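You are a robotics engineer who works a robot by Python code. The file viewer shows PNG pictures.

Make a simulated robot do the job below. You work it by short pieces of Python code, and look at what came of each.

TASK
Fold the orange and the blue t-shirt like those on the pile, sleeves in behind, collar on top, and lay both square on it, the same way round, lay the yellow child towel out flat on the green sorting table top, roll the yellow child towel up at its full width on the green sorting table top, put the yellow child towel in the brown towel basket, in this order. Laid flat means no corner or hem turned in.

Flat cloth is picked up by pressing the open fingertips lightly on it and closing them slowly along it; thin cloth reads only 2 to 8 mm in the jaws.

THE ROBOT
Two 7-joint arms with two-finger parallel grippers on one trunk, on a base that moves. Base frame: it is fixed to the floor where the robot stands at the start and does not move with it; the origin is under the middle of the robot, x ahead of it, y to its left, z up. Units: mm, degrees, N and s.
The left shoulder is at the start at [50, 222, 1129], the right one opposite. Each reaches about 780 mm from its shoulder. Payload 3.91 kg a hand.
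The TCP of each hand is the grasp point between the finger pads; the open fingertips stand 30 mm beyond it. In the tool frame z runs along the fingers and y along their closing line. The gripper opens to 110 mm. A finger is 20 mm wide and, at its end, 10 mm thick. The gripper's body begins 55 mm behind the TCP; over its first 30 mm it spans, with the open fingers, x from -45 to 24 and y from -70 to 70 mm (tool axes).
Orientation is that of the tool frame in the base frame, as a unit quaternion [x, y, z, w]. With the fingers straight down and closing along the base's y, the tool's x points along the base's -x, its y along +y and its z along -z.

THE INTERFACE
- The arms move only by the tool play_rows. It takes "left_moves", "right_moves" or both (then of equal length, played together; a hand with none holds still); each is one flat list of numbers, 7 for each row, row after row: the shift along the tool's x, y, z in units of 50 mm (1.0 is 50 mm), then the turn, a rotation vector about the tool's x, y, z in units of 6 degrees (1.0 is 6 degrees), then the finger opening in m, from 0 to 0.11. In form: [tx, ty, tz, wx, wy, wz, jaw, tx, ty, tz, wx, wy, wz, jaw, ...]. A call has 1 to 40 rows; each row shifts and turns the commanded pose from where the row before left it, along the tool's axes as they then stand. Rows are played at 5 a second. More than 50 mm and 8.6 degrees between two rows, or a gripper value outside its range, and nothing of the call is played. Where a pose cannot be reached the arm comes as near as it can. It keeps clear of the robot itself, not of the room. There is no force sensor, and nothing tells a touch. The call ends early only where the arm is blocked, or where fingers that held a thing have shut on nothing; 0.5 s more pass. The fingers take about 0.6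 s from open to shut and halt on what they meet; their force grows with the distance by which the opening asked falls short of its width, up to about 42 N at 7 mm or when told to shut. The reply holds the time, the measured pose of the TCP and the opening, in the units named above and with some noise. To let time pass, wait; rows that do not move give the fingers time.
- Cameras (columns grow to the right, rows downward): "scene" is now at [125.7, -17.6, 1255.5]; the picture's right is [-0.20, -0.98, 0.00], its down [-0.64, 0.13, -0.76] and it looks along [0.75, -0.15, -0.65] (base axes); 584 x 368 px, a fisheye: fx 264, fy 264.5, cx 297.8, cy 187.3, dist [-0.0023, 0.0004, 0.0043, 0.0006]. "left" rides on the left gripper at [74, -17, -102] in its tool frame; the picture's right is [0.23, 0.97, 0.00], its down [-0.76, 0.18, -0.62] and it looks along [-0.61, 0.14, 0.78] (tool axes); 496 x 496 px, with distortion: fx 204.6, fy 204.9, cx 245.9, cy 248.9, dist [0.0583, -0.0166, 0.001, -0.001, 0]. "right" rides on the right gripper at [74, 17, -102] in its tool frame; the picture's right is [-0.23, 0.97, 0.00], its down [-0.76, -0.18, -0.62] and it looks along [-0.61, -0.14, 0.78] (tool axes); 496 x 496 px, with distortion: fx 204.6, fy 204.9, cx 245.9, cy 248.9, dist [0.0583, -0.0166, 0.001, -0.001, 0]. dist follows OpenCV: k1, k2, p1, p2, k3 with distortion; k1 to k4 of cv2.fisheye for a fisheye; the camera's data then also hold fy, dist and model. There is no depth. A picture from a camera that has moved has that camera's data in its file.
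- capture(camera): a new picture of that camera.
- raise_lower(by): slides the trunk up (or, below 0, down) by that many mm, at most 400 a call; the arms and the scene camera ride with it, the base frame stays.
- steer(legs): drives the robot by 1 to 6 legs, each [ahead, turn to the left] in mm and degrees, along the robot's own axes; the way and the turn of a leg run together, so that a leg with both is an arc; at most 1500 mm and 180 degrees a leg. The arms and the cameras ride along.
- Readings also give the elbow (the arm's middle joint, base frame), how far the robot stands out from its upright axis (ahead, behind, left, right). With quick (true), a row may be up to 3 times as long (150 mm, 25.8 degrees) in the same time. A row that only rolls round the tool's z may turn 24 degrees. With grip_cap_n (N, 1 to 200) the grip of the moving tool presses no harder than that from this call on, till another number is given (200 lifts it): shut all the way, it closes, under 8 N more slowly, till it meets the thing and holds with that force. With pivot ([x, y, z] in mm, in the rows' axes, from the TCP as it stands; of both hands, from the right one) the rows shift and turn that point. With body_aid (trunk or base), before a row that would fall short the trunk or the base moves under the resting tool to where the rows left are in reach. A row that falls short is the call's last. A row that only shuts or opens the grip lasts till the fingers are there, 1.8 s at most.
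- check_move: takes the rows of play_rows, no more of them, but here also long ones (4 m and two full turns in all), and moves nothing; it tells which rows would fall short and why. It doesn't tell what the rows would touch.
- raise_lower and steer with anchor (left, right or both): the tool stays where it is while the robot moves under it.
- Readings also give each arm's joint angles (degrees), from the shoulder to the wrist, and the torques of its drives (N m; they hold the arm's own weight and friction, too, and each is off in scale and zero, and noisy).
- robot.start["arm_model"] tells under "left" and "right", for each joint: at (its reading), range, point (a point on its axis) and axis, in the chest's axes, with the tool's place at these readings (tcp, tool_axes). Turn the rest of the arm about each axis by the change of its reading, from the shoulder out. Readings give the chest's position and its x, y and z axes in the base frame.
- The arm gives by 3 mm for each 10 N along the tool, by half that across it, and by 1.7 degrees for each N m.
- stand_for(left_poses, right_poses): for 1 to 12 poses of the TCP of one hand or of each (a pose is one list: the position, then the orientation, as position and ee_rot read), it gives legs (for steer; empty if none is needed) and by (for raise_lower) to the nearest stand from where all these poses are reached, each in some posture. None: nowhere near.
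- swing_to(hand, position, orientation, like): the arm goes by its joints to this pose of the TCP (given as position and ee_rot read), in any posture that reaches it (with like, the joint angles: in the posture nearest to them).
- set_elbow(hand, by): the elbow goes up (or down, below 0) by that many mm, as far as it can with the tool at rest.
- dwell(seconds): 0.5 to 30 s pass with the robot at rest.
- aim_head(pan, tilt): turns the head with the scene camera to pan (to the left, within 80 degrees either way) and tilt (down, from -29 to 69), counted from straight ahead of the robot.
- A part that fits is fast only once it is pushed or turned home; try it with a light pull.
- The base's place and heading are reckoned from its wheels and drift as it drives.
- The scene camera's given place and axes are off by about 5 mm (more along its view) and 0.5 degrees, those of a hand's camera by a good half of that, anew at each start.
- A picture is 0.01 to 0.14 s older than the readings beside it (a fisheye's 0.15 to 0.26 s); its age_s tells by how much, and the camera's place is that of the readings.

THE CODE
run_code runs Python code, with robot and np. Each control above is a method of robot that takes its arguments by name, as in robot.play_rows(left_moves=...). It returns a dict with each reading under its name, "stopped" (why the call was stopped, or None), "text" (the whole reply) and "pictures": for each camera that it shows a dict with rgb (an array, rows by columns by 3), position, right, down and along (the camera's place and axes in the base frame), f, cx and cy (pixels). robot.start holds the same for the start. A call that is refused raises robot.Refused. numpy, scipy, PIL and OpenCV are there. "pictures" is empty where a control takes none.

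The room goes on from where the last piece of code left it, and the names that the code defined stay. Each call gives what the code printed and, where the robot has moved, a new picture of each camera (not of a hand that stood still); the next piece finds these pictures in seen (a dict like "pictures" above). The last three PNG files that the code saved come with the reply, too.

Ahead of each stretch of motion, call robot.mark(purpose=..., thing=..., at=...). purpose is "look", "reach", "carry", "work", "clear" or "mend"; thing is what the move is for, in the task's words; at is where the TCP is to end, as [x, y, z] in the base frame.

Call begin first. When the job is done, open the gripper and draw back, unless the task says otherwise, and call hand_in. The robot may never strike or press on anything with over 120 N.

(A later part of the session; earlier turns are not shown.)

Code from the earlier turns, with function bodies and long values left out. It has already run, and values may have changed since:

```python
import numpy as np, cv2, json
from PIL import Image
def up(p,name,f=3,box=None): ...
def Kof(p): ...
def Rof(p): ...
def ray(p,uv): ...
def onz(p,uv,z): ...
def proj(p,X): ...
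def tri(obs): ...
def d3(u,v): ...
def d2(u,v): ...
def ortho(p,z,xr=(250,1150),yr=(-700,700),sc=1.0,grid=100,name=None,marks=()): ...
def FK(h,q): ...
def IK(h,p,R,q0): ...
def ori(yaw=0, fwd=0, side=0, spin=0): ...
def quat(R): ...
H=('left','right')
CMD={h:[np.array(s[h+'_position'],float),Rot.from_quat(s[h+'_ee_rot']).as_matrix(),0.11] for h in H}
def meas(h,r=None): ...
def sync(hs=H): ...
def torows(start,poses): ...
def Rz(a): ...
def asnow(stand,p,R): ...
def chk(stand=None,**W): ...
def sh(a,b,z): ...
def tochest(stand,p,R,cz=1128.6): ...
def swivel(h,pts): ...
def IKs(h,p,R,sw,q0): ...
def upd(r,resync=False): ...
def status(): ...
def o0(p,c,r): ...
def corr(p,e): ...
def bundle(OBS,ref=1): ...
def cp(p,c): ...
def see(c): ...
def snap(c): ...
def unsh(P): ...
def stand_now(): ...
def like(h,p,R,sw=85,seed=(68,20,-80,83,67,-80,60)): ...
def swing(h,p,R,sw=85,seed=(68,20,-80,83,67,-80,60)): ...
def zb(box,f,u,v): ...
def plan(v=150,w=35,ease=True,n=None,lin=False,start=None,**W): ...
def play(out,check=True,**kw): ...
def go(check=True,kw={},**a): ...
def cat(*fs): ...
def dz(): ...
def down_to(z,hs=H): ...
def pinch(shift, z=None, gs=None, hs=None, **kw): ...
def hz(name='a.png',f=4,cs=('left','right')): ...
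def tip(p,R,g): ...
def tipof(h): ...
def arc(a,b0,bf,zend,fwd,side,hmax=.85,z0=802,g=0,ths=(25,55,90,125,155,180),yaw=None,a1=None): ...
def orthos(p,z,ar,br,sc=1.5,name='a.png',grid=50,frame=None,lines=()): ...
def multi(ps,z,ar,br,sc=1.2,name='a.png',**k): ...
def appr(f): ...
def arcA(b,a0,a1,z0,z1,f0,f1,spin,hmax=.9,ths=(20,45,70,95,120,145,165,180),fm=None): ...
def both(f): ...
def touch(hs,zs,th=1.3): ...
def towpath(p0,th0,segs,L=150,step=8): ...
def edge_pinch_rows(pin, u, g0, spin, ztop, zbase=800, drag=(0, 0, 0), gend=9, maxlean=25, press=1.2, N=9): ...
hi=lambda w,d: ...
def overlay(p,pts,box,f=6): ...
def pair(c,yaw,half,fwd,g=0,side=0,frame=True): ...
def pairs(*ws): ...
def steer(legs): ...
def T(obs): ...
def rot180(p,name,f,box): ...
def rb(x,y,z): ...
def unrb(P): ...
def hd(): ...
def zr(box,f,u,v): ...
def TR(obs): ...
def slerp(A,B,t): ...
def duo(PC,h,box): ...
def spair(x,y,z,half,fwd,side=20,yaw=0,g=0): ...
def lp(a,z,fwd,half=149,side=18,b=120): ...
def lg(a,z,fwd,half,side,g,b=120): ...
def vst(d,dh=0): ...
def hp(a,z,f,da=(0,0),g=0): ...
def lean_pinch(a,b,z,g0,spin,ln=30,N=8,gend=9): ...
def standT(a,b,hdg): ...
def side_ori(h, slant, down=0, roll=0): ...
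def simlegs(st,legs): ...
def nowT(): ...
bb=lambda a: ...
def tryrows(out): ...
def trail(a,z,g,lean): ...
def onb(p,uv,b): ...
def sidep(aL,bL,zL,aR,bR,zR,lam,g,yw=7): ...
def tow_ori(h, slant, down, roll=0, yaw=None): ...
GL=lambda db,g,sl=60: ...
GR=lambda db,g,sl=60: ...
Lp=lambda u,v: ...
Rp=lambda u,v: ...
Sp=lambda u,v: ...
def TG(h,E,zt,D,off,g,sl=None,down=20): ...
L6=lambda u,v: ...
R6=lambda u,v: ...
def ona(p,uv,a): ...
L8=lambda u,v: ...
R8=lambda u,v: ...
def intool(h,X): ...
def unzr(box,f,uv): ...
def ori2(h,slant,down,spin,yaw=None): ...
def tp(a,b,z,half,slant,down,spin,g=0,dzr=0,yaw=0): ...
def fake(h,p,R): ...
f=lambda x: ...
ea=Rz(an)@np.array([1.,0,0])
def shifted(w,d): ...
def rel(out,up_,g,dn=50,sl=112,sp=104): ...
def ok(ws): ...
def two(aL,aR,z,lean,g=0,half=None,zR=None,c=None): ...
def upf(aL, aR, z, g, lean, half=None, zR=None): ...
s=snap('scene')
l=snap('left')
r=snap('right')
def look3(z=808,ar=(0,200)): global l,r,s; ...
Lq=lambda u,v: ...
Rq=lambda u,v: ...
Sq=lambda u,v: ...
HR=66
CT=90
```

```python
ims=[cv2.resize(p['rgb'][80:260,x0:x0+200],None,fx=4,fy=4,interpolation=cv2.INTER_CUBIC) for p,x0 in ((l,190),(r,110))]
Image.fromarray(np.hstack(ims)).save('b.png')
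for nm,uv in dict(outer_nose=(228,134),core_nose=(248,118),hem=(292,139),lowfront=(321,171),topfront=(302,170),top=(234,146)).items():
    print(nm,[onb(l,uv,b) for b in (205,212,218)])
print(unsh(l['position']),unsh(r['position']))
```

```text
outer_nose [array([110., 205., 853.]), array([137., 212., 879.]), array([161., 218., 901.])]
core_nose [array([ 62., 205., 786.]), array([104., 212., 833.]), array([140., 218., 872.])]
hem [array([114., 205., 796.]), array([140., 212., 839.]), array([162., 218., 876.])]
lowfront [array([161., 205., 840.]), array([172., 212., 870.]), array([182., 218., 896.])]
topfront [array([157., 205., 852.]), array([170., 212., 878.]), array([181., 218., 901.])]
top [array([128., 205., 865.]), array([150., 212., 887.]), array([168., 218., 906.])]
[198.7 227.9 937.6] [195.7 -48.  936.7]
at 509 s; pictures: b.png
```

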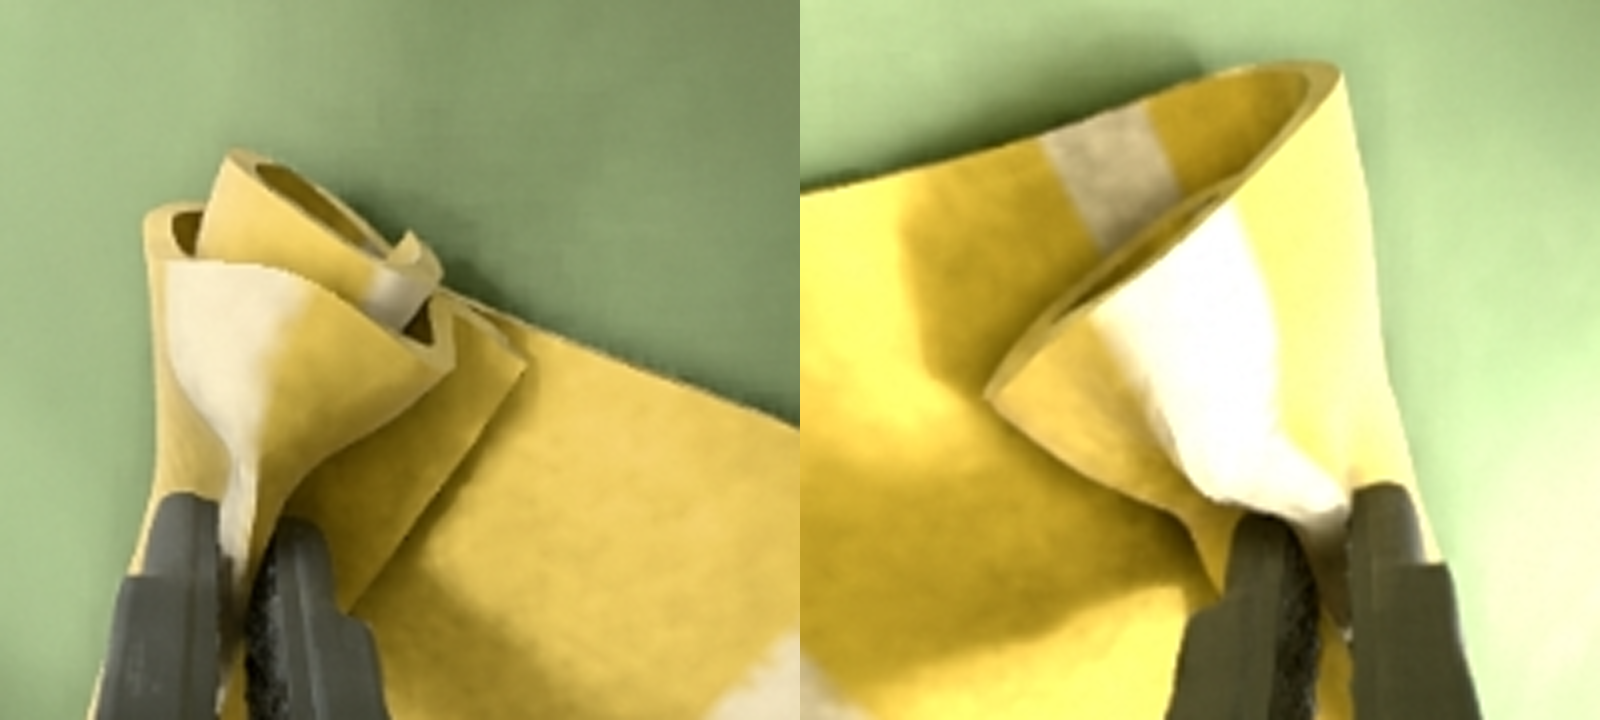

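```python
robot.mark(purpose='mend',thing='yellow child towel (finish the half turn)',at=list(sh(186,CT+HR,854)))
go(v=70,w=35,**pairs(two(124,124,852,-44,0),two(136,136,868,-42,0),two(152,152,858,-40,0),two(166,166,840,-37,0),two(168,168,831,-36,0)))
status();look3(z=812,ar=(-20,320))
```

```text
left [558.2, -142.9, 854.2] cmd [ 558.4 -142.9  855.3] gap 7.7 q [81.3, -8.1, -108.0, 26.4, 120.5, -105.8, -57.8] elb [439.0, 4.0, 1078.0] tq [15.34, -0.46, 3.3, -1.44, 0.0, -0.44, 0.05]
right [543.3, -274.1, 854.0] cmd [ 543.8 -274.1  855.3] gap 8.4 q [82.7, 11.9, -103.9, 49.2, 117.3, -102.3, -51.2] elb [413.0, -421.0, 1086.0] tq [14.26, 0.59, 4.48, -0.49, 0.01, -0.33, 0.05]
t 511.1 base [89.6, -133.8, -4.1] chest [90.7, -132.8, 1128.5] head [0.0, 53.9]
at 511 s; pictures: scene, right, left, h.png, o.png
```

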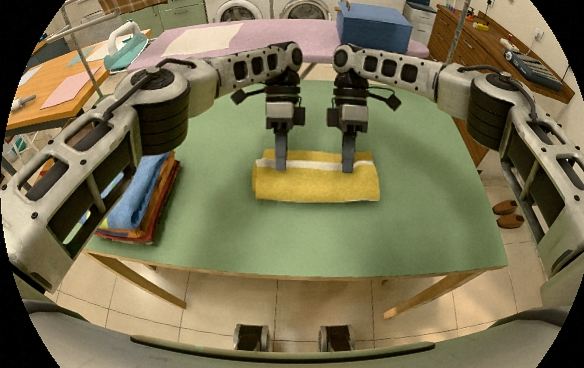

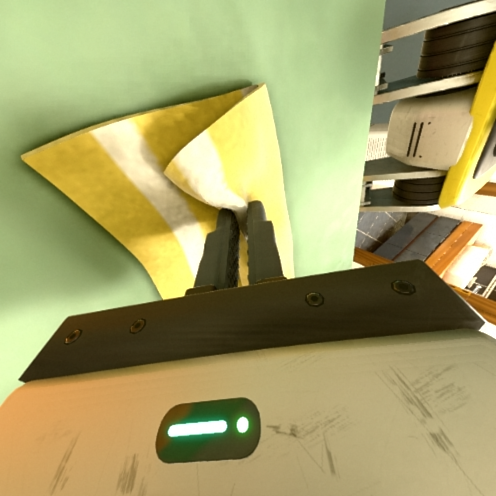

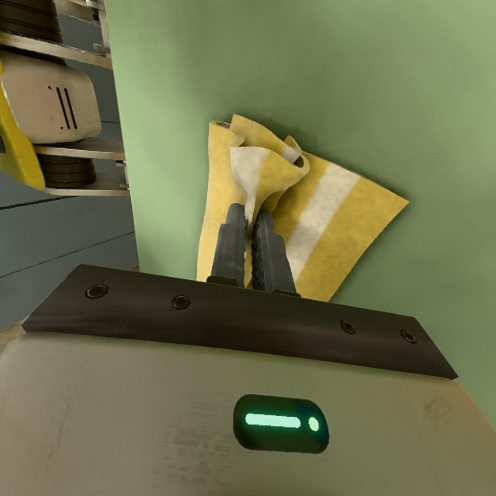

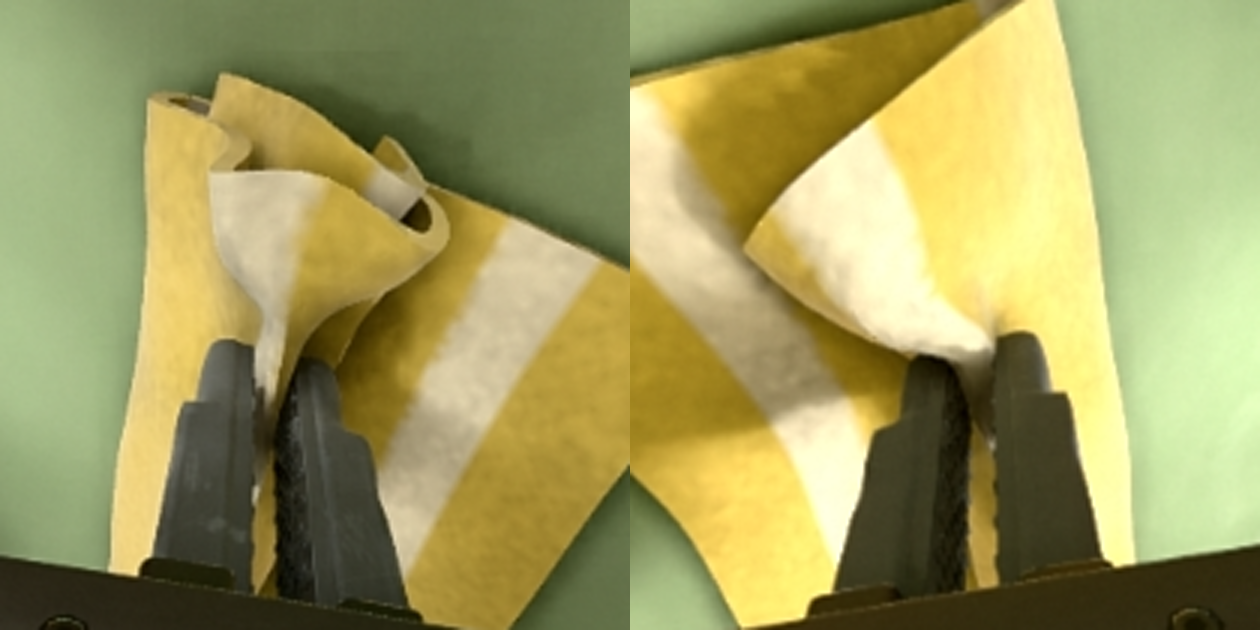

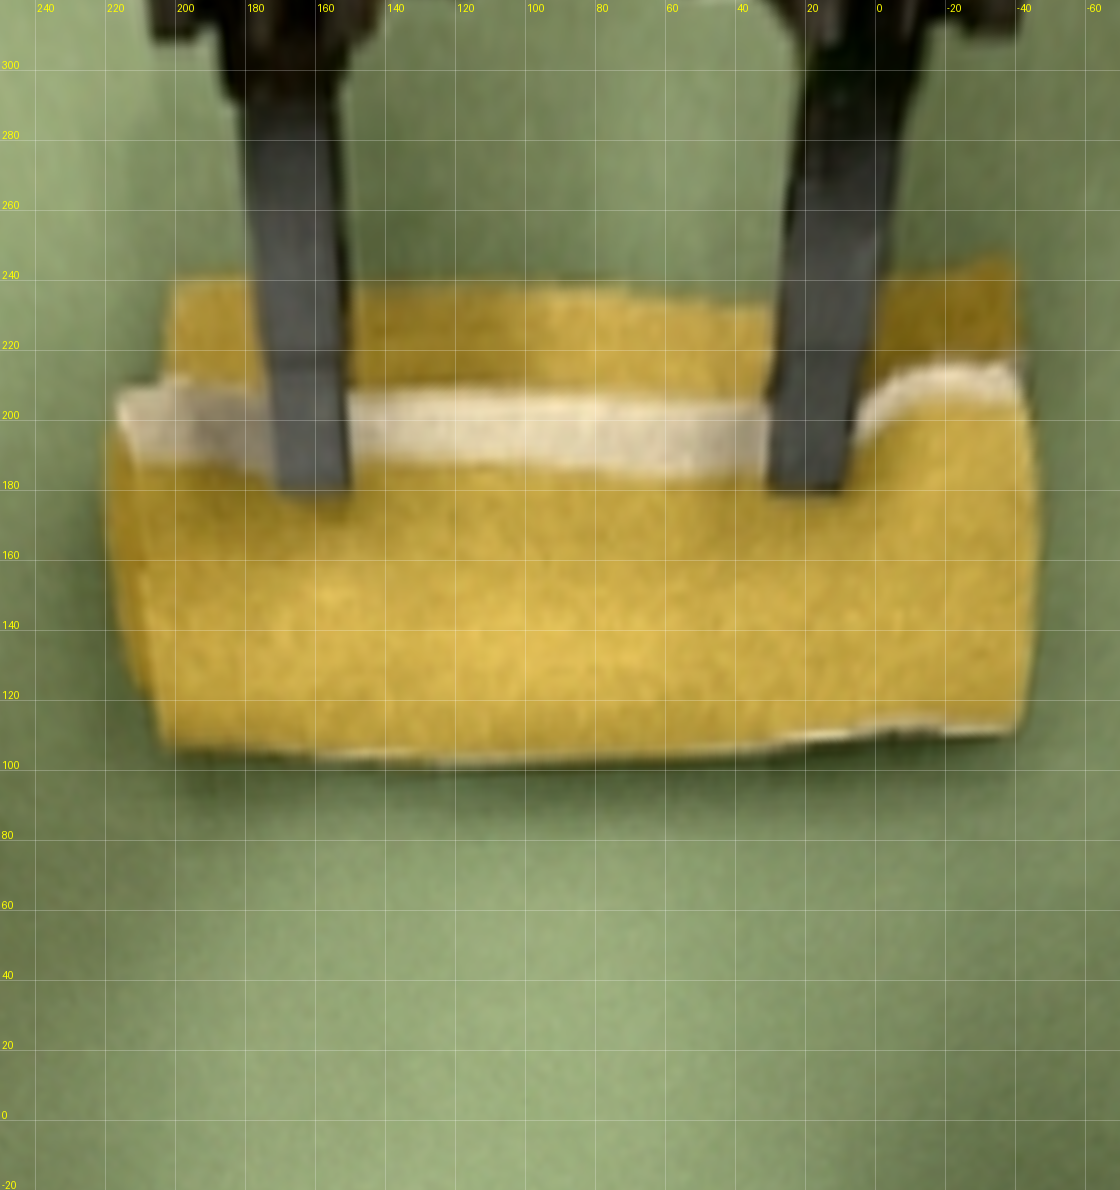

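```python
ims=[cv2.resize(p['rgb'][70:300,x0:x0+180],None,fx=4.5,fy=4.5,interpolation=cv2.INTER_CUBIC) for p,x0 in ((l,180),(r,130))]
im=np.hstack(ims).astype(float);im=np.clip((im/255)**1.6*255,0,255).astype(np.uint8)
Image.fromarray(im).save('b.png')
up(s,'c.png',8,(235,135,400,215))
```

```text
at 511 s; pictures: b.png, c.png
```

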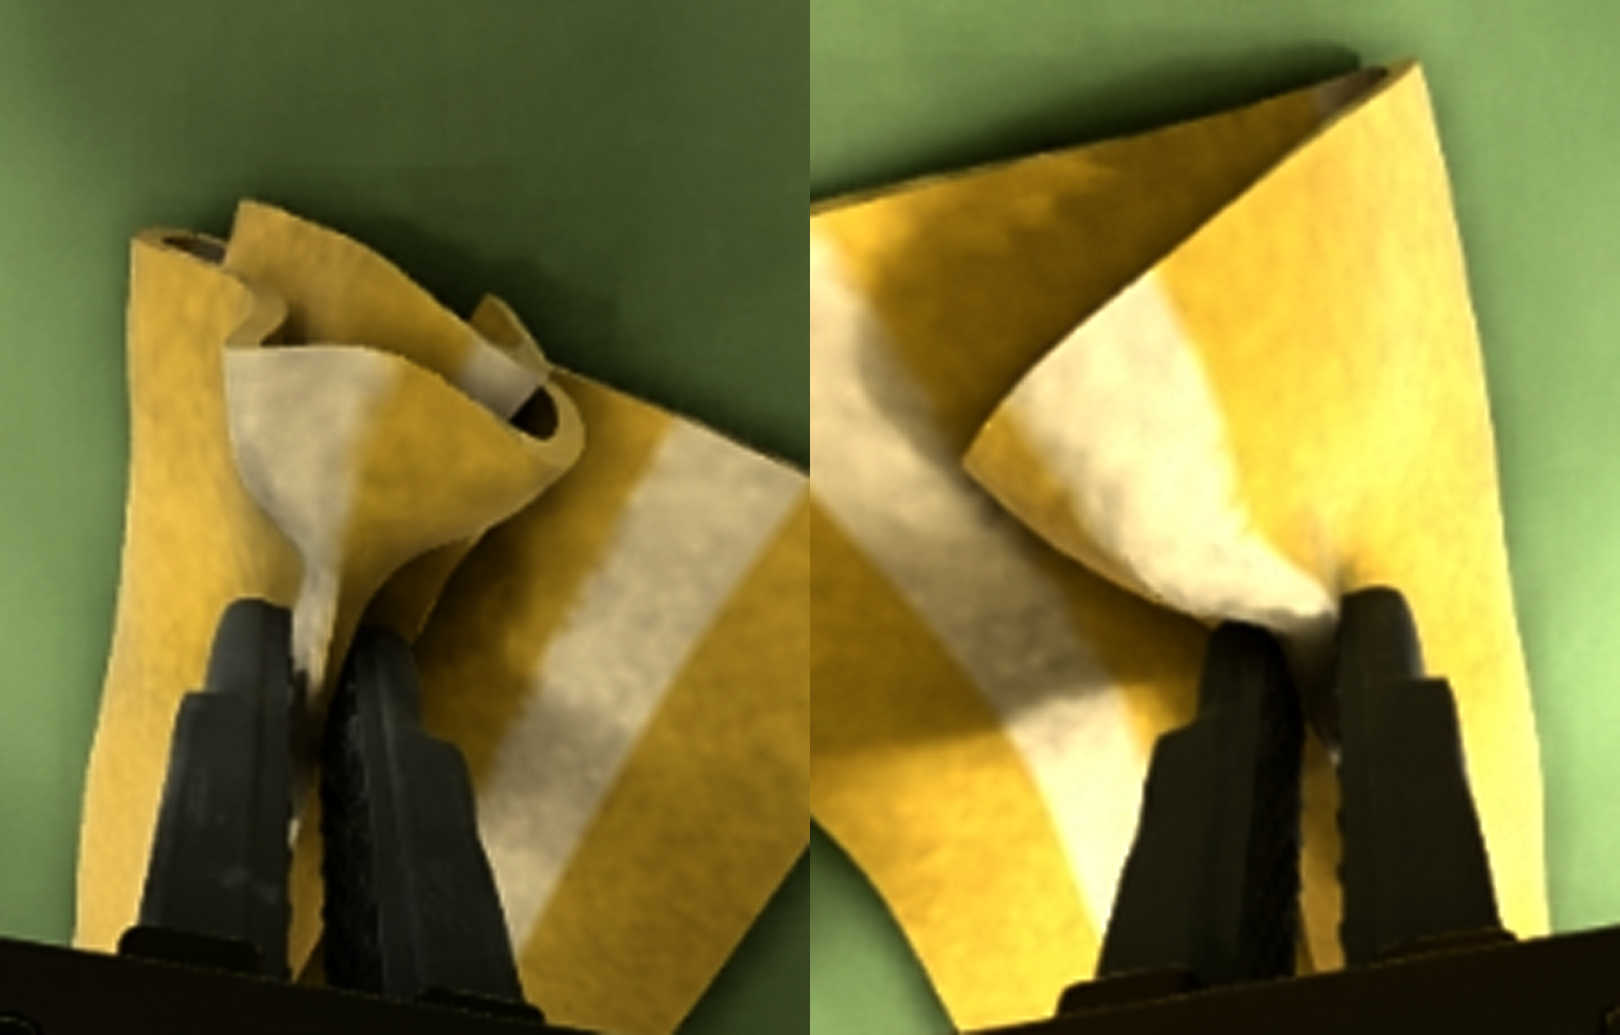

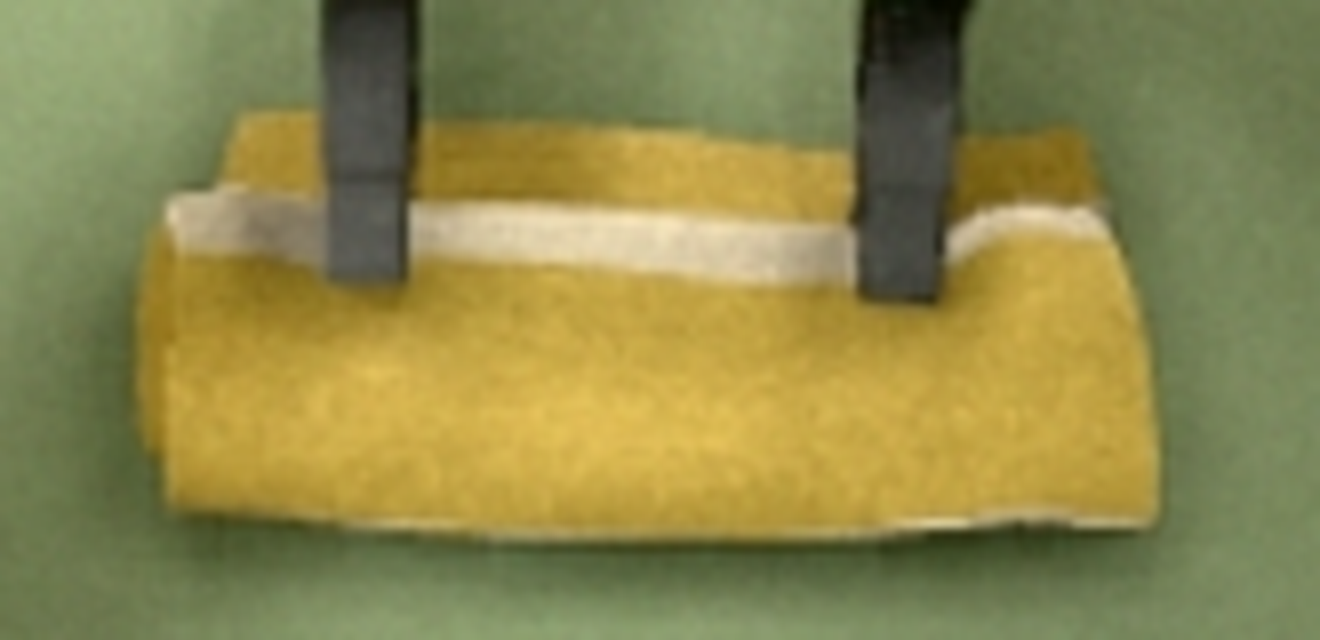

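```python
import time as _t
from PIL import ImageDraw
class Rod:
    # 2-D heavy elastic strip with self contact and friction; units mm, weight per length 1; batch of K
    def __init__(s,X,B,muc,mut,t=3.6,dt=3e-4):
        s.X=np.array(X,float);s.K,s.N,_=s.X.shape;s.V=np.zeros_like(s.X);s.ds=422/(s.N-1)
        f=lambda v:np.broadcast_to(np.array(v,float),(s.K,)).copy()
        s.B,s.muc,s.mut=f(B),f(muc),f(mut);s.t=t;s.dt=dt;s.m=s.ds/9810
        s.ks=s.m/dt**2*.22;s.kc=s.m/dt**2*.08;s.u=np.zeros((s.K,s.N,2));s.ut=np.zeros((s.K,s.N));s.uf=np.zeros((s.K,s.N,4));s.c=0
        i=np.arange(s.N)[:,None];j=np.arange(s.N-1)[None];g=max(1,int(round(10/s.ds)));s.ex=(j>=i-1-g)&(j<=i+g)
        s.wt=np.ones(s.N);s.wt[[0,-1]]=.5;s.kk=np.arange(s.K)[:,None,None]
    def near(s):
        X=s.X;A=X[:,None,:-1];E=(X[:,1:]-X[:,:-1])[:,None];D=X[:,:,None]-A
        q=np.clip((D*E).sum(-1)/(E*E).sum(-1),0,1);R=D-q[...,None]*E;d=(R*R).sum(-1)+1e6*s.ex
        Tn=np.gradient(X,axis=1);sd=(Tn[:,:,None,0]*R[...,1]-Tn[:,:,None,1]*R[...,0])>0
        s.J=np.stack([np.argmin(d+1e6*sd,2),np.argmin(d+1e6*~sd,2)],-1)
        s.ok=np.stack([np.min(d+1e6*sd,2),np.min(d+1e6*~sd,2)],-1)<400
    def step(s,pin=None,caps=None):
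        X,V,dt=s.X,s.V,s.dt
        if s.c%8==0: s.near()
        s.c+=1
        E=X[:,1:]-X[:,:-1];L=np.sqrt((E*E).sum(-1));Tn=E/L[...,None];Nn=np.stack([-Tn[...,1],Tn[...,0]],-1)
        dV=V[:,1:]-V[:,:-1]
        f=(s.ks*(L-s.ds)+.1*s.m/dt*(dV*Tn).sum(-1))[...,None]*Tn
        th=np.arctan2(Tn[:,:-1,0]*Tn[:,1:,1]-Tn[:,:-1,1]*Tn[:,1:,0],(Tn[:,:-1]*Tn[:,1:]).sum(-1));s.th=th
        om=(dV*Nn).sum(-1)/L
        M=np.zeros((s.K,s.N));M[:,1:-1]=s.B[:,None]/s.ds*(th+.002*(om[:,1:]-om[:,:-1]))
        f+=((M[:,:-1]-M[:,1:])/L)[...,None]*Nn
        F=np.zeros_like(X);F[:,:-1]+=f;F[:,1:]-=f;F[...,1]-=s.ds*s.wt
        J=s.J;A=X[s.kk,J];Ej=E[s.kk,J];D=X[:,:,None]-A;q=np.clip((D*Ej).sum(-1)/(Ej*Ej).sum(-1),0,1)
        R=D-q[...,None]*Ej;d=np.sqrt((R*R).sum(-1))+1e-9;n=R/d[...,None];tt=np.stack([-n[...,1],n[...,0]],-1)
        vr=V[:,:,None]-V[s.kk,J]-q[...,None]*dV[s.kk,J]
        on=(d<s.t)&s.ok;fn=np.maximum(s.kc*(s.t-d)-.05*s.m/dt*(vr*n).sum(-1),0)*on
        lim=s.muc[:,None,None]*fn/(s.kc*.5);s.u=np.clip(s.u+(vr*tt).sum(-1)*dt,-lim,lim)
        fc=fn[...,None]*n-(s.kc*.5*s.u)[...,None]*tt;F+=fc.sum(2)
        idx=(s.kk*s.N+J).ravel()
        for c in (0,1):
            F[...,c]-=(np.bincount(idx,((1-q)*fc[...,c]).ravel(),s.K*s.N)+np.bincount(idx+1,(q*fc[...,c]).ravel(),s.K*s.N)).reshape(s.K,s.N)
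        p=s.t/2-X[...,1];fn=np.maximum(s.kc*2*p-.1*s.m/dt*V[...,1],0)*(p>0);lim=s.mut[:,None]*fn/s.kc
        s.ut=np.clip(s.ut+V[...,0]*dt,-lim,lim);F[...,1]+=fn;F[...,0]-=s.kc*s.ut
        if caps is not None:
            for k,(P,Q,rad,VP,VQ) in enumerate(caps):
                e=(Q-P)[:,None];D=X-P[:,None];q=np.clip((D*e).sum(-1)/(e*e).sum(-1),0,1);R=D-q[...,None]*e;d=np.sqrt((R*R).sum(-1))+1e-9
                n=R/d[...,None];tt=np.stack([-n[...,1],n[...,0]],-1);vr=V-VP[:,None]-q[...,None]*(VQ-VP)[:,None]
                fn=np.maximum(s.kc*2*(rad+s.t/2-d),0);lim=1.1*fn/s.kc;s.uf[...,k]=np.clip(s.uf[...,k]+(vr*tt).sum(-1)*dt,-lim,lim)
                F+=fn[...,None]*n-(s.kc*s.uf[...,k])[...,None]*tt
        V+=F/s.m*dt;V*=1-12*dt
        if pin is not None:
            mk,Pp=pin;V[mk]=(Pp[mk]-X[mk])/dt
        X+=V*dt
    def run(s,T,fn=None):
        n=int(T/s.dt)
        for i in range(n): s.step(**(fn((i+1)/n) if fn else {}))
        return s
    def info(s):
        out=[]
        for k in range(s.K):
            X=s.X[k];hi=X[:,1]>s.t*1.2
            out.append((round(abs(s.th[k].sum())/2/np.pi,2),int(np.ptp(X[hi,0])+s.t) if hi.any() else 0,int(X[:,1].max()+s.t/2),int(X[-1,0]-X[:,0].min())))
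        return out
def drawX(rows,name='sim.png',sc=1.5,W=210,Hh=75):
    im=Image.new('RGB',(int(W*sc*max(len(r) for r in rows)),int(Hh*sc*len(rows))),'white');d=ImageDraw.Draw(im)
    for i,r in enumerate(rows):
        for j,X in enumerate(r):
            P=X-[X[:,0].min()-5,0];P=P[P[:,0]<W-3];d.line([(j*W*sc+x*sc,(i+1)*Hh*sc-4-y*sc) for x,y in P],fill='black',width=2)
    im.save(name)
def spiral(N,r0,left,gap=3.8):
    # inner end first, the flat part goes toward +x
    ph=np.linspace(0,60,6000);rr=r0+gap*ph/2/np.pi;S=np.r_[0,np.cumsum(rr[1:]*np.diff(ph))]
    Sr=422-left;pe=np.interp(Sr,S,ph);Re=r0+gap*pe/2/np.pi;ss=np.linspace(0,422,N);p=np.interp(ss,S,ph);rq=r0+gap*p/2/np.pi;an_=-np.pi/2+(p-pe)
    X=np.c_[rq*np.cos(an_),Re+1.8+rq*np.sin(an_)];m=ss>Sr;X[m]=np.c_[ss[m]-Sr,np.full(m.sum(),1.8)];return X
t0=_t.time();rows=[]
for r0,left in ((8,10),(14,10),(20,10),(20,210)):
    R_=Rod([spiral(43,r0,left)]*5,[3000,3000,3000,5000,5000],[.15,.3,.5,.3,.5],.4,dt=4e-4).run(1.5);print(r0,left,R_.info());rows.append(R_.X.copy())
drawX(rows);print(_t.time()-t0)
```

```text
8 10 [(np.float64(4.02), 57, 37, 39), (np.float64(4.01), 55, 39, 41), (np.float64(4.01), 54, 40, 42), (np.float64(3.99), 52, 42, 38), (np.float64(3.55), 53, 40, 65)]
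14 10 [(np.float64(3.02), 71, 29, 44), (np.float64(3.01), 68, 32, 52), (np.float64(3.01), 67, 32, 52), (np.float64(3.0), 65, 38, 52), (np.float64(3.0), 64, 39, 53)]
20 10 [(np.float64(2.53), 81, 25, 48), (np.float64(2.53), 80, 26, 49), (np.float64(2.53), 79, 28, 48), (np.float64(2.54), 78, 30, 47), (np.float64(2.53), 78, 30, 47)]
20 210 [(np.float64(1.0), 73, 17, 275), (np.float64(1.0), 70, 19, 287), (np.float64(1.0), 70, 19, 285), (np.float64(1.0), 69, 25, 290), (np.float64(1.0), 68, 25, 290)]
4.320558309555054
at 511 s; pictures: sim.png
```

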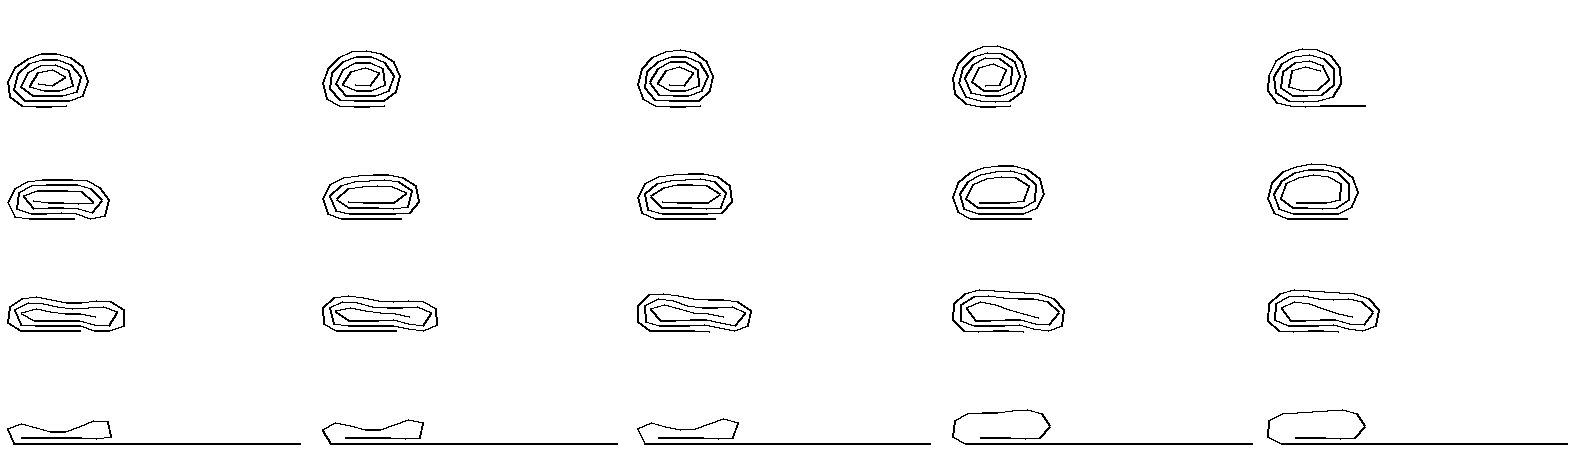

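```python
def spiralT(N,r0,turns,gap=3.8):
    pe=turns*2*np.pi;Sr=r0*pe+gap*pe*pe/4/np.pi;return spiral(N,r0,422-Sr,gap)
def fmt(I): return ' '.join('%.2f/%dx%d/%d'%i for i in I)
t0=_t.time();rows=[]
for r0 in (7,10,13):
  for mu in (.25,.5):
    TT=(1.0,1.25,1.5,1.75,2.0,2.25,2.5)
    R_=Rod([spiralT(43,r0,k) for k in TT],5500,mu,.4,dt=4e-4).run(2.0);print(r0,mu,fmt(R_.info()));rows.append(R_.X.copy())
drawX(rows,W=130);print(_t.time()-t0)
```

```text
7 0.25 0.00/0x3/422 0.00/0x3/422 0.00/0x3/422 0.58/42x20/370 1.00/39x28/344 0.57/49x20/363 1.00/43x28/338
7 0.5 0.00/0x3/422 0.00/0x3/422 0.00/0x3/421 0.00/0x3/422 0.00/0x3/421 0.58/43x20/370 0.58/44x20/369
10 0.25 0.00/0x3/422 0.00/0x3/422 0.58/45x19/369 0.55/50x19/363 0.99/43x28/340 1.00/49x28/327 1.46/47x32/282
10 0.5 0.00/0x3/422 0.00/0x3/422 0.58/43x20/370 1.00/39x28/344 1.00/41x28/341 1.00/44x29/332 1.49/45x31/281
13 0.25 0.55/36x21/379 1.00/42x28/330 0.52/56x19/359 1.00/51x28/326 1.00/53x28/312 2.00/52x33/216 2.00/54x33/203
13 0.5 0.58/43x20/370 1.00/42x28/330 0.56/50x21/360 1.00/47x29/333 1.00/49x29/319 2.00/51x33/220 2.00/53x33/203
10.495553493499756
at 511 s; pictures: sim.png
```

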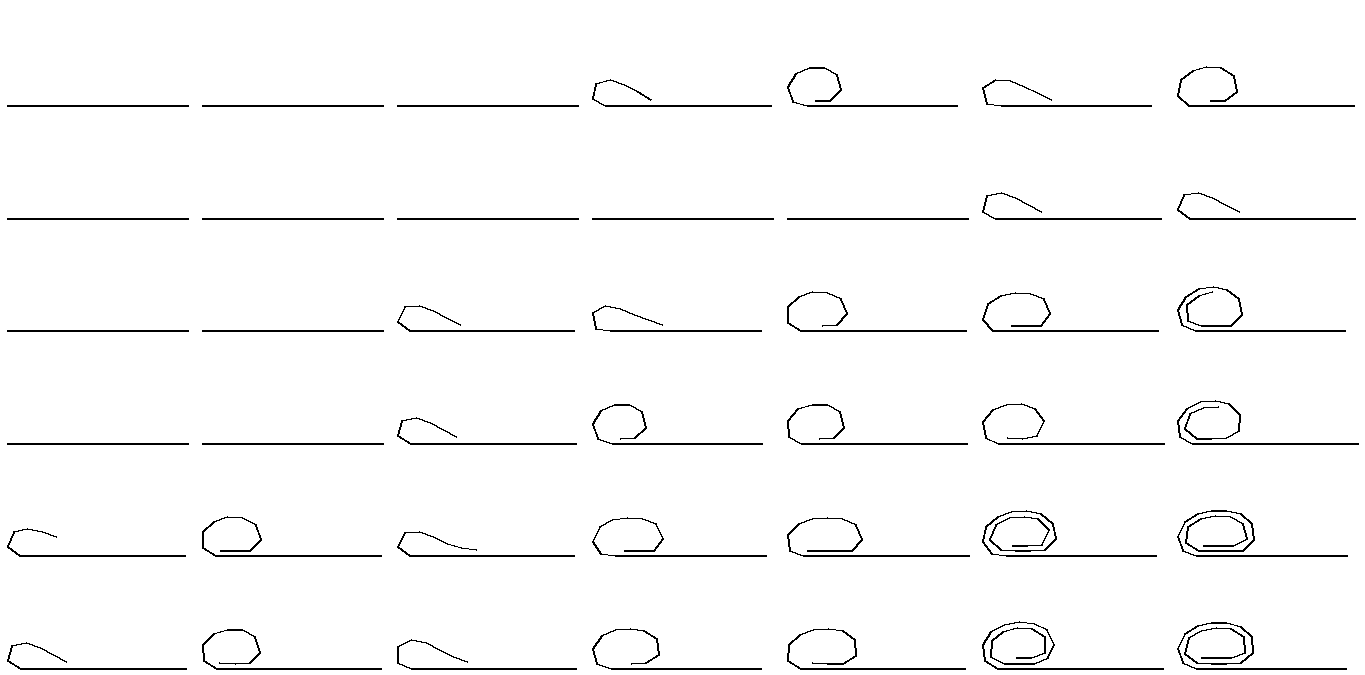

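```python
def stadium(N,left,w,h=28,gap=3.8,noseGap=0):
    # left: flat length from the start of the outer bend to the far hem
    R=(h-3.6)/2;Ls=w-h;P=[(left,0)];x0=0;zc=R;r=R
    P.append((0,0));k=0;z=0
    while k<9:
        rear=k%2==0;r=max(R-gap/2*k,1.9);cx=(noseGap if k>=2 else 0) if rear else Ls
        P.append((cx,z));a_=np.linspace(0,np.pi,12)[1:]
        if rear: P+=list(zip(cx-r*np.sin(a_),z+r-r*np.cos(a_)));z+=2*r
        else: P+=list(zip(cx+r*np.sin(a_),z-r+r*np.cos(a_)));z-=2*r
        k+=1
    P=np.array(P,float);S=np.r_[0,np.cumsum(np.linalg.norm(np.diff(P,axis=0),axis=1)+1e-9)];ss=np.linspace(422,0,N)
    return np.c_[np.interp(ss,S,P[:,0])+h/2,np.interp(ss,S,P[:,1])+1.8]
def jaws(path,K,T):
    # path: list of (centre a, tip z above table, lean deg, gap); arrays over K allowed
    A=np.array([[np.broadcast_to(np.array(v,float),(K,)) for v in p] for p in path]);n=len(A)-1
    def at(u):
        i=min(int(u*n),n-1);f=u*n-i;a,z,L,g=A[i]*(1-f)+A[i+1]*f;L=np.radians(L)
        ax=np.c_[np.sin(L),-np.cos(L)];y=np.c_[np.cos(L),np.sin(L)];c=np.c_[a,z];o=[]
        for sg in (-1,1):
            t_=c+y*(sg*(g/2+5))[:,None];o.append((t_-4*ax,t_-85*ax))
        return o
    def fn(u):
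        o=at(u);o0=at(max(u-1e-3,0));return dict(caps=[(P,Q,5,(P-P0)/(1e-3*T),(Q-Q0)/(1e-3*T)) for (P,Q),(P0,Q0) in zip(o,o0)])
    return fn
def act(R_,path,T): return R_.run(T,jaws(path,R_.K,T))
MU=[.2,.3,.45,.6,.3,.45];MT=[.3,.4,.45,.5,.6,.3]
t0=_t.time();rows=[]
R_=Rod([stadium(43,188,72,28,noseGap=6)]*6,5500,MU,MT,dt=4e-4).run(1.);print(fmt(R_.info()));rows.append(R_.X.copy())
n0=R_.X[...,0].min(1)-2
act(R_,[(n0+42,9,0,88),(n0+26,11,0,52)],1.);print(fmt(R_.info()));rows.append(R_.X.copy())
act(R_,[(n0+26,11,0,52),(n0+15,12,0,30)],.8);print(fmt(R_.info()));rows.append(R_.X.copy())
act(R_,[(n0+15,12,0,30),(n0+30,12,0,60),(n0+40,20,0,80)],1.);print(fmt(R_.info()));rows.append(R_.X.copy())
R_.run(1.);print(fmt(R_.info()));rows.append(R_.X.copy())
drawX(rows,W=130);print(_t.time()-t0)
```

```text
1.51/73x25/207 1.51/73x25/207 1.50/73x25/207 1.50/73x25/206 1.51/73x25/207 1.50/73x25/207
1.61/59x41/208 1.61/59x40/208 1.60/60x41/209 1.56/61x41/208 1.61/59x40/208 1.57/62x41/208
1.47/38x48/207 1.56/40x48/207 1.69/37x47/208 1.69/37x48/207 1.64/37x47/208 1.69/40x48/206
1.45/69x25/209 2.00/58x33/207 1.74/61x34/212 1.50/70x25/208 1.50/68x26/211 1.61/66x33/205
1.50/68x26/212 1.99/58x33/211 1.57/64x27/230 1.50/70x25/208 1.50/68x26/211 1.51/68x26/210
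5.080610513687134
at 511 s; pictures: sim.png
```

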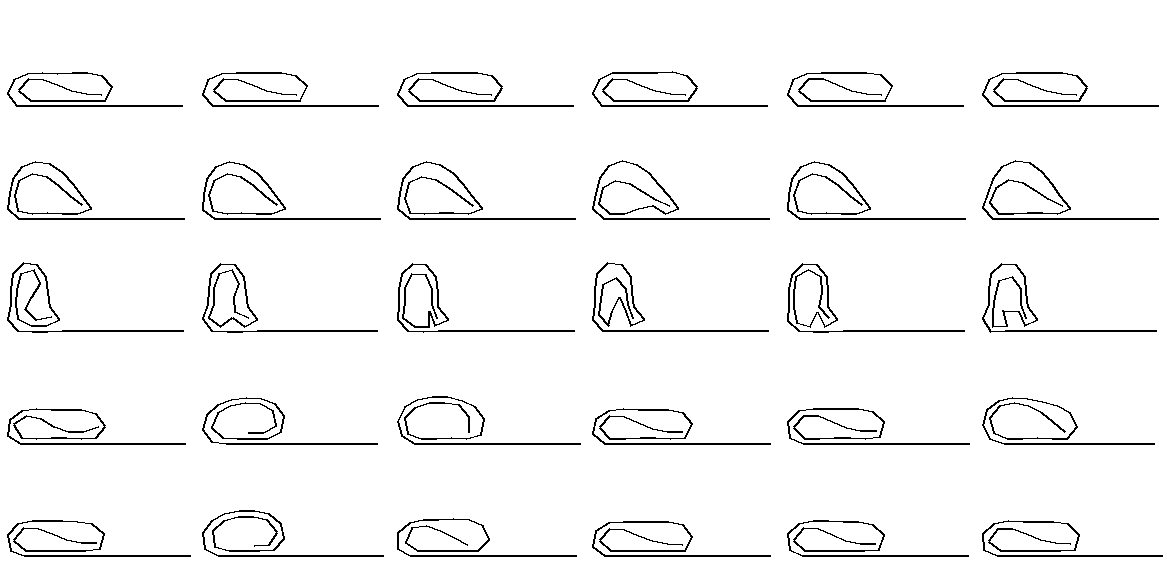

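```python
R0_=Rod([spiralT(43,13,1.75)]*1,5500,.35,.4,dt=4e-4).run(2.0);X1=R0_.X[0].copy();X1[:,0]-=X1[:,0].min()-1.8;print(fmt(R0_.info()))
import itertools
t0=_t.time()
cs=list(itertools.product((15,19,23),(0,20,35)))
Z=np.array([c[0] for c in cs],float);G=np.array([c[1] for c in cs],float)
R_=Rod([X1]*len(cs),5500,.35,.4,dt=4e-4);rows=[]
for a0 in range(-6,230,26):
    act(R_,[(a0-G/2-10,Z,0,G),(a0+26-G/2-10,Z,0,G)],.45);print(a0+26,fmt(R_.info()));rows.append(R_.X.copy())
drawX(rows,W=110,Hh=55);print(_t.time()-t0)
```

```text
1.00/47x29/332
20 1.00/50x24/323 1.00/50x24/323 1.00/50x24/323 1.00/51x26/327 1.00/51x26/327 1.00/51x26/327 1.00/51x26/328 1.00/51x26/328 1.00/51x26/328
46 1.02/50x21/311 1.02/50x21/311 1.02/50x21/311 1.00/51x22/312 1.00/51x22/312 1.00/51x22/312 1.01/50x24/315 1.01/50x24/315 1.01/50x24/315
72 1.04/60x19/299 1.04/60x19/299 1.04/59x19/298 1.08/55x21/301 1.08/55x21/300 1.08/55x21/300 1.10/54x23/301 1.10/54x24/301 1.10/54x24/301
98 1.06/67x18/284 1.05/67x18/285 1.06/67x18/284 1.10/64x20/289 1.09/65x21/289 1.09/65x20/289 1.11/62x23/289 1.11/62x24/289 1.30/55x29/287
124 1.11/73x20/270 1.09/73x18/270 1.04/73x17/271 1.15/69x22/276 1.11/69x21/277 1.04/69x22/278 1.14/68x23/276 1.10/64x24/280 1.46/57x26/277
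150 1.19/77x22/258 1.18/77x21/258 1.03/78x17/259 1.36/65x31/261 1.11/75x21/268 1.05/75x23/266 1.06/66x27/277 1.09/69x24/273 1.54/58x23/262
176 1.40/76x29/243 1.05/86x21/247 1.04/84x22/249 1.00/66x26/286 1.05/80x21/255 1.04/79x22/256 1.00/67x26/289 1.00/69x25/279 1.57/57x25/248
202 1.00/77x24/265 1.06/91x19/232 1.09/87x21/239 1.00/67x26/290 1.08/85x20/241 1.06/86x21/245 1.00/67x26/290 1.00/70x25/279 1.58/55x29/249
228 1.00/76x25/272 1.10/97x18/219 1.05/96x20/226 1.00/67x26/290 1.02/88x21/239 1.09/91x21/230 1.00/67x26/290 1.00/70x25/279 1.58/54x29/255
254 1.00/77x23/276 1.20/104x20/207 1.06/102x17/212 1.00/67x26/290 1.00/88x21/245 1.10/97x21/219 1.00/67x26/290 1.00/70x25/279 1.48/54x31/268
8.49882960319519
at 511 s; pictures: sim.png
```

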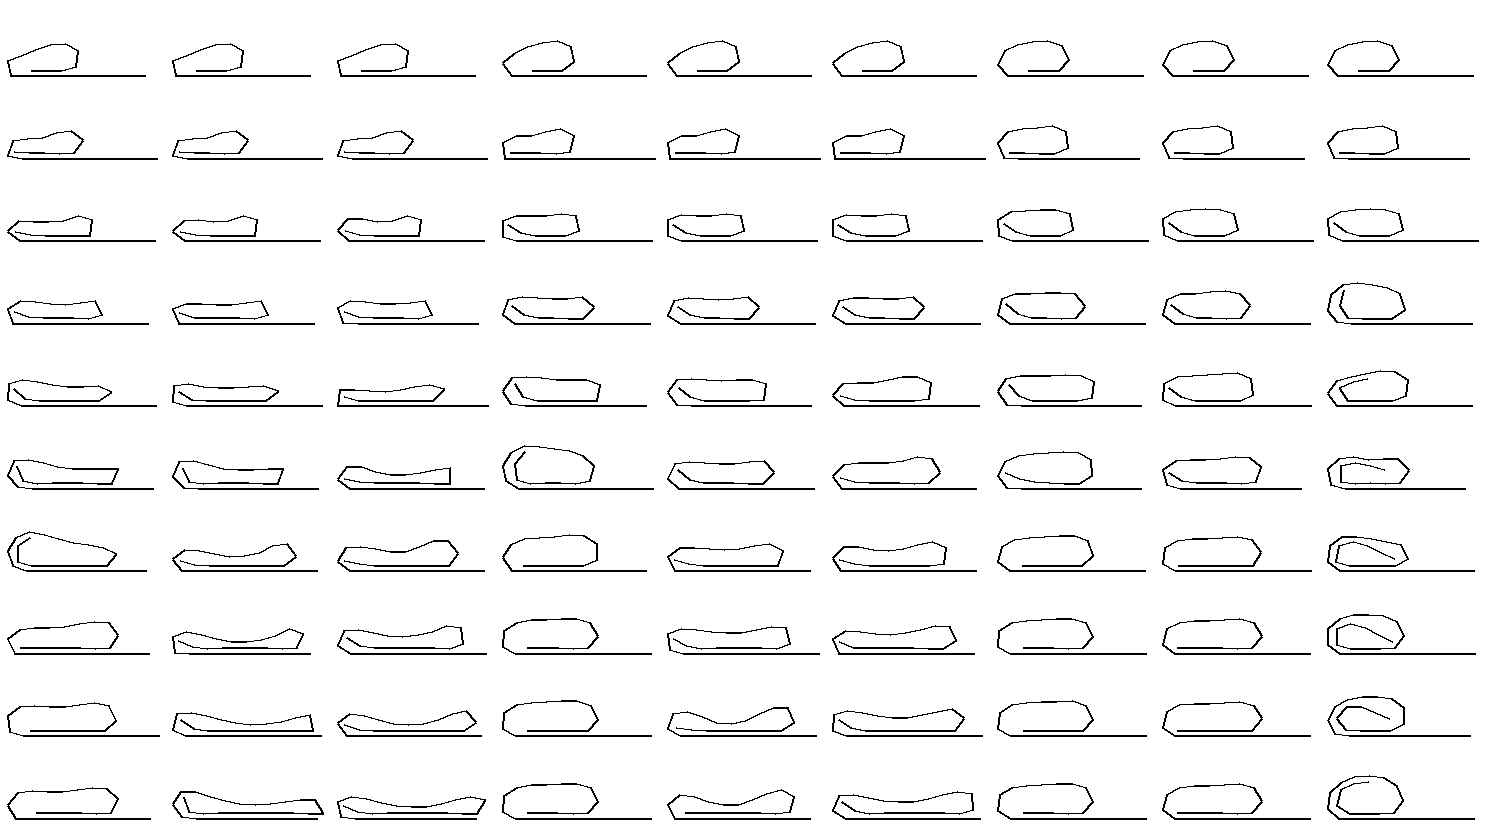

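```python
am=robot.start['arm_model']
for h in H:
    print(h,{k:v for k,v in am[h].items() if k!='joints'} if isinstance(am[h],dict) else '')
    for j in am[h].get('joints',[]): print('  ',j)
R0_=Rod([spiralT(43,13,2.3)]*1,5500,.35,.4,dt=4e-4).run(2.0);X2=R0_.X[0].copy();X2[:,0]-=X2[:,0].min()-1.8;print(fmt(R0_.info()))
cs=list(itertools.product((22,25,28),(0,20,35)))
Z=np.array([c[0] for c in cs],float);G=np.array([c[1] for c in cs],float)
R_=Rod([X2]*len(cs),5500,.35,.4,dt=4e-4);rows=[]
for a0 in range(-6,230,26):
    act(R_,[(a0-G/2-10,Z,0,G),(a0+26-G/2-10,Z,0,G)],.45);print(a0+26,fmt(R_.info()));rows.append(R_.X.copy())
drawX(rows,W=110,Hh=55)
```

```text
left {'at': [-15.76, 137.66, 49.78, 101.4, 140.55, -99.91, 44.22], 'range': [[-66.0, 170.0], [-23.0, 147.0], [-147.0, 147.0], [2.0, 144.0], [-164.0, 164.0], [-115.0, 115.0], [-172.0, 172.0]], 'point': [[50.0, 157.8, 0.0], [50.0, 222.2, 0.0], [67.9, 282.4, 63.5], [125.0, 411.4, 218.1], [197.0, 359.1, 249.2], [335.4, 224.7, 283.0], [335.4, 224.7, 228.0]], 'axis': [[0.0, -1.0, 0.0], [0.9624, 0.0, -0.2716], [-0.2008, -0.6735, -0.7114], [0.6168, 0.4773, -0.626], [-0.7064, 0.6864, -0.1727], [-0.6969, -0.7172, 0.0002], [-0.0003, 0.0005, 1.0]], 'slides': [False, False, False, False, False, False, False], 'tcp': [335.4, 224.6, 93.0], 'tool_axes': [[-1.0, -0.0008, -0.0003], [-0.0008, 1.0, -0.0005], [0.0003, -0.0005, -1.0]]}
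right {'at': [150.38, 29.74, -108.25, 97.93, -37.73, 98.36, -116.47], 'range': [[-66.0, 170.0], [-23.0, 147.0], [-147.0, 147.0], [2.0, 144.0], [-164.0, 164.0], [-115.0, 115.0], [-172.0, 172.0]], 'point': [[50.0, -157.8, 0.0], [50.0, -222.2, 0.0], [88.3, -266.5, 67.4], [187.8, -353.4, 229.7], [238.4, -279.3, 259.0], [324.8, -106.0, 288.0], [324.9, -105.9, 233.0]], 'axis': [[0.0, -1.0, 0.0], [0.8693, 0.0, -0.4943], [0.4292, -0.496, 0.7548], [-0.7488, 0.272, 0.6045], [0.4411, 0.8852, 0.1481], [-0.895, 0.4461, -0.0009], [0.002, 0.002, -1.0]], 'slides': [False, False, False, False, False, False, False], 'tcp': [325.1, -105.6, 98.0], 'tool_axes': [[-1.0, 0.0004, -0.002], [0.0004, 1.0, 0.002], [0.002, 0.002, -1.0]]}
2.00/51x33/214
20 2.01/54x30/207 2.01/54x30/207 2.01/54x30/207 2.00/54x31/209 2.00/54x31/209 2.00/54x31/209 2.01/52x32/210 2.01/52x32/210 2.01/52x32/210
46 2.06/58x28/195 2.06/58x28/195 2.06/58x28/195 2.07/58x27/197 2.07/58x27/197 2.07/58x27/197 2.13/54x30/198 2.13/54x30/198 2.13/54x30/198
72 2.06/62x26/181 2.07/61x25/181 2.07/61x25/181 2.07/61x26/184 2.28/59x28/183 2.28/59x29/182 2.33/56x29/185 2.33/56x30/186 2.32/56x31/185
98 2.16/63x26/168 2.09/65x24/169 2.14/64x26/168 2.16/63x27/169 2.49/60x26/169 2.48/57x32/167 2.50/55x31/172 2.50/56x30/173 2.43/52x38/173
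124 2.41/63x31/154 2.10/70x24/156 2.44/67x26/157 2.36/62x33/155 2.55/60x26/156 2.48/60x32/156 2.50/53x36/166 2.53/56x30/159 2.50/56x31/162
150 2.47/60x35/141 2.36/67x29/141 2.53/67x26/141 2.46/60x36/145 2.61/59x31/142 2.49/61x27/142 2.25/53x35/185 2.71/54x36/145 2.58/56x29/148
176 2.34/59x37/153 2.52/67x30/127 2.56/67x28/127 2.01/63x31/170 2.87/53x38/126 2.49/61x28/127 2.00/54x33/203 2.53/53x34/158 2.74/56x35/135
202 2.01/61x33/174 2.50/64x34/118 2.57/69x29/114 2.00/61x33/176 2.52/56x35/145 2.49/62x33/114 2.00/54x33/203 2.42/53x36/173 2.54/56x35/145
228 2.00/62x32/177 2.45/63x35/129 2.55/66x31/101 2.00/61x32/178 2.48/55x36/156 2.58/60x35/116 2.00/54x33/203 2.00/54x33/199 2.49/55x36/155
254 2.00/62x32/180 2.01/67x31/155 2.57/66x33/106 2.00/62x33/182 2.23/55x36/174 2.54/60x34/124 2.00/54x33/203 2.00/55x33/203 2.35/54x37/170
at 511 s; pictures: sim.png
```

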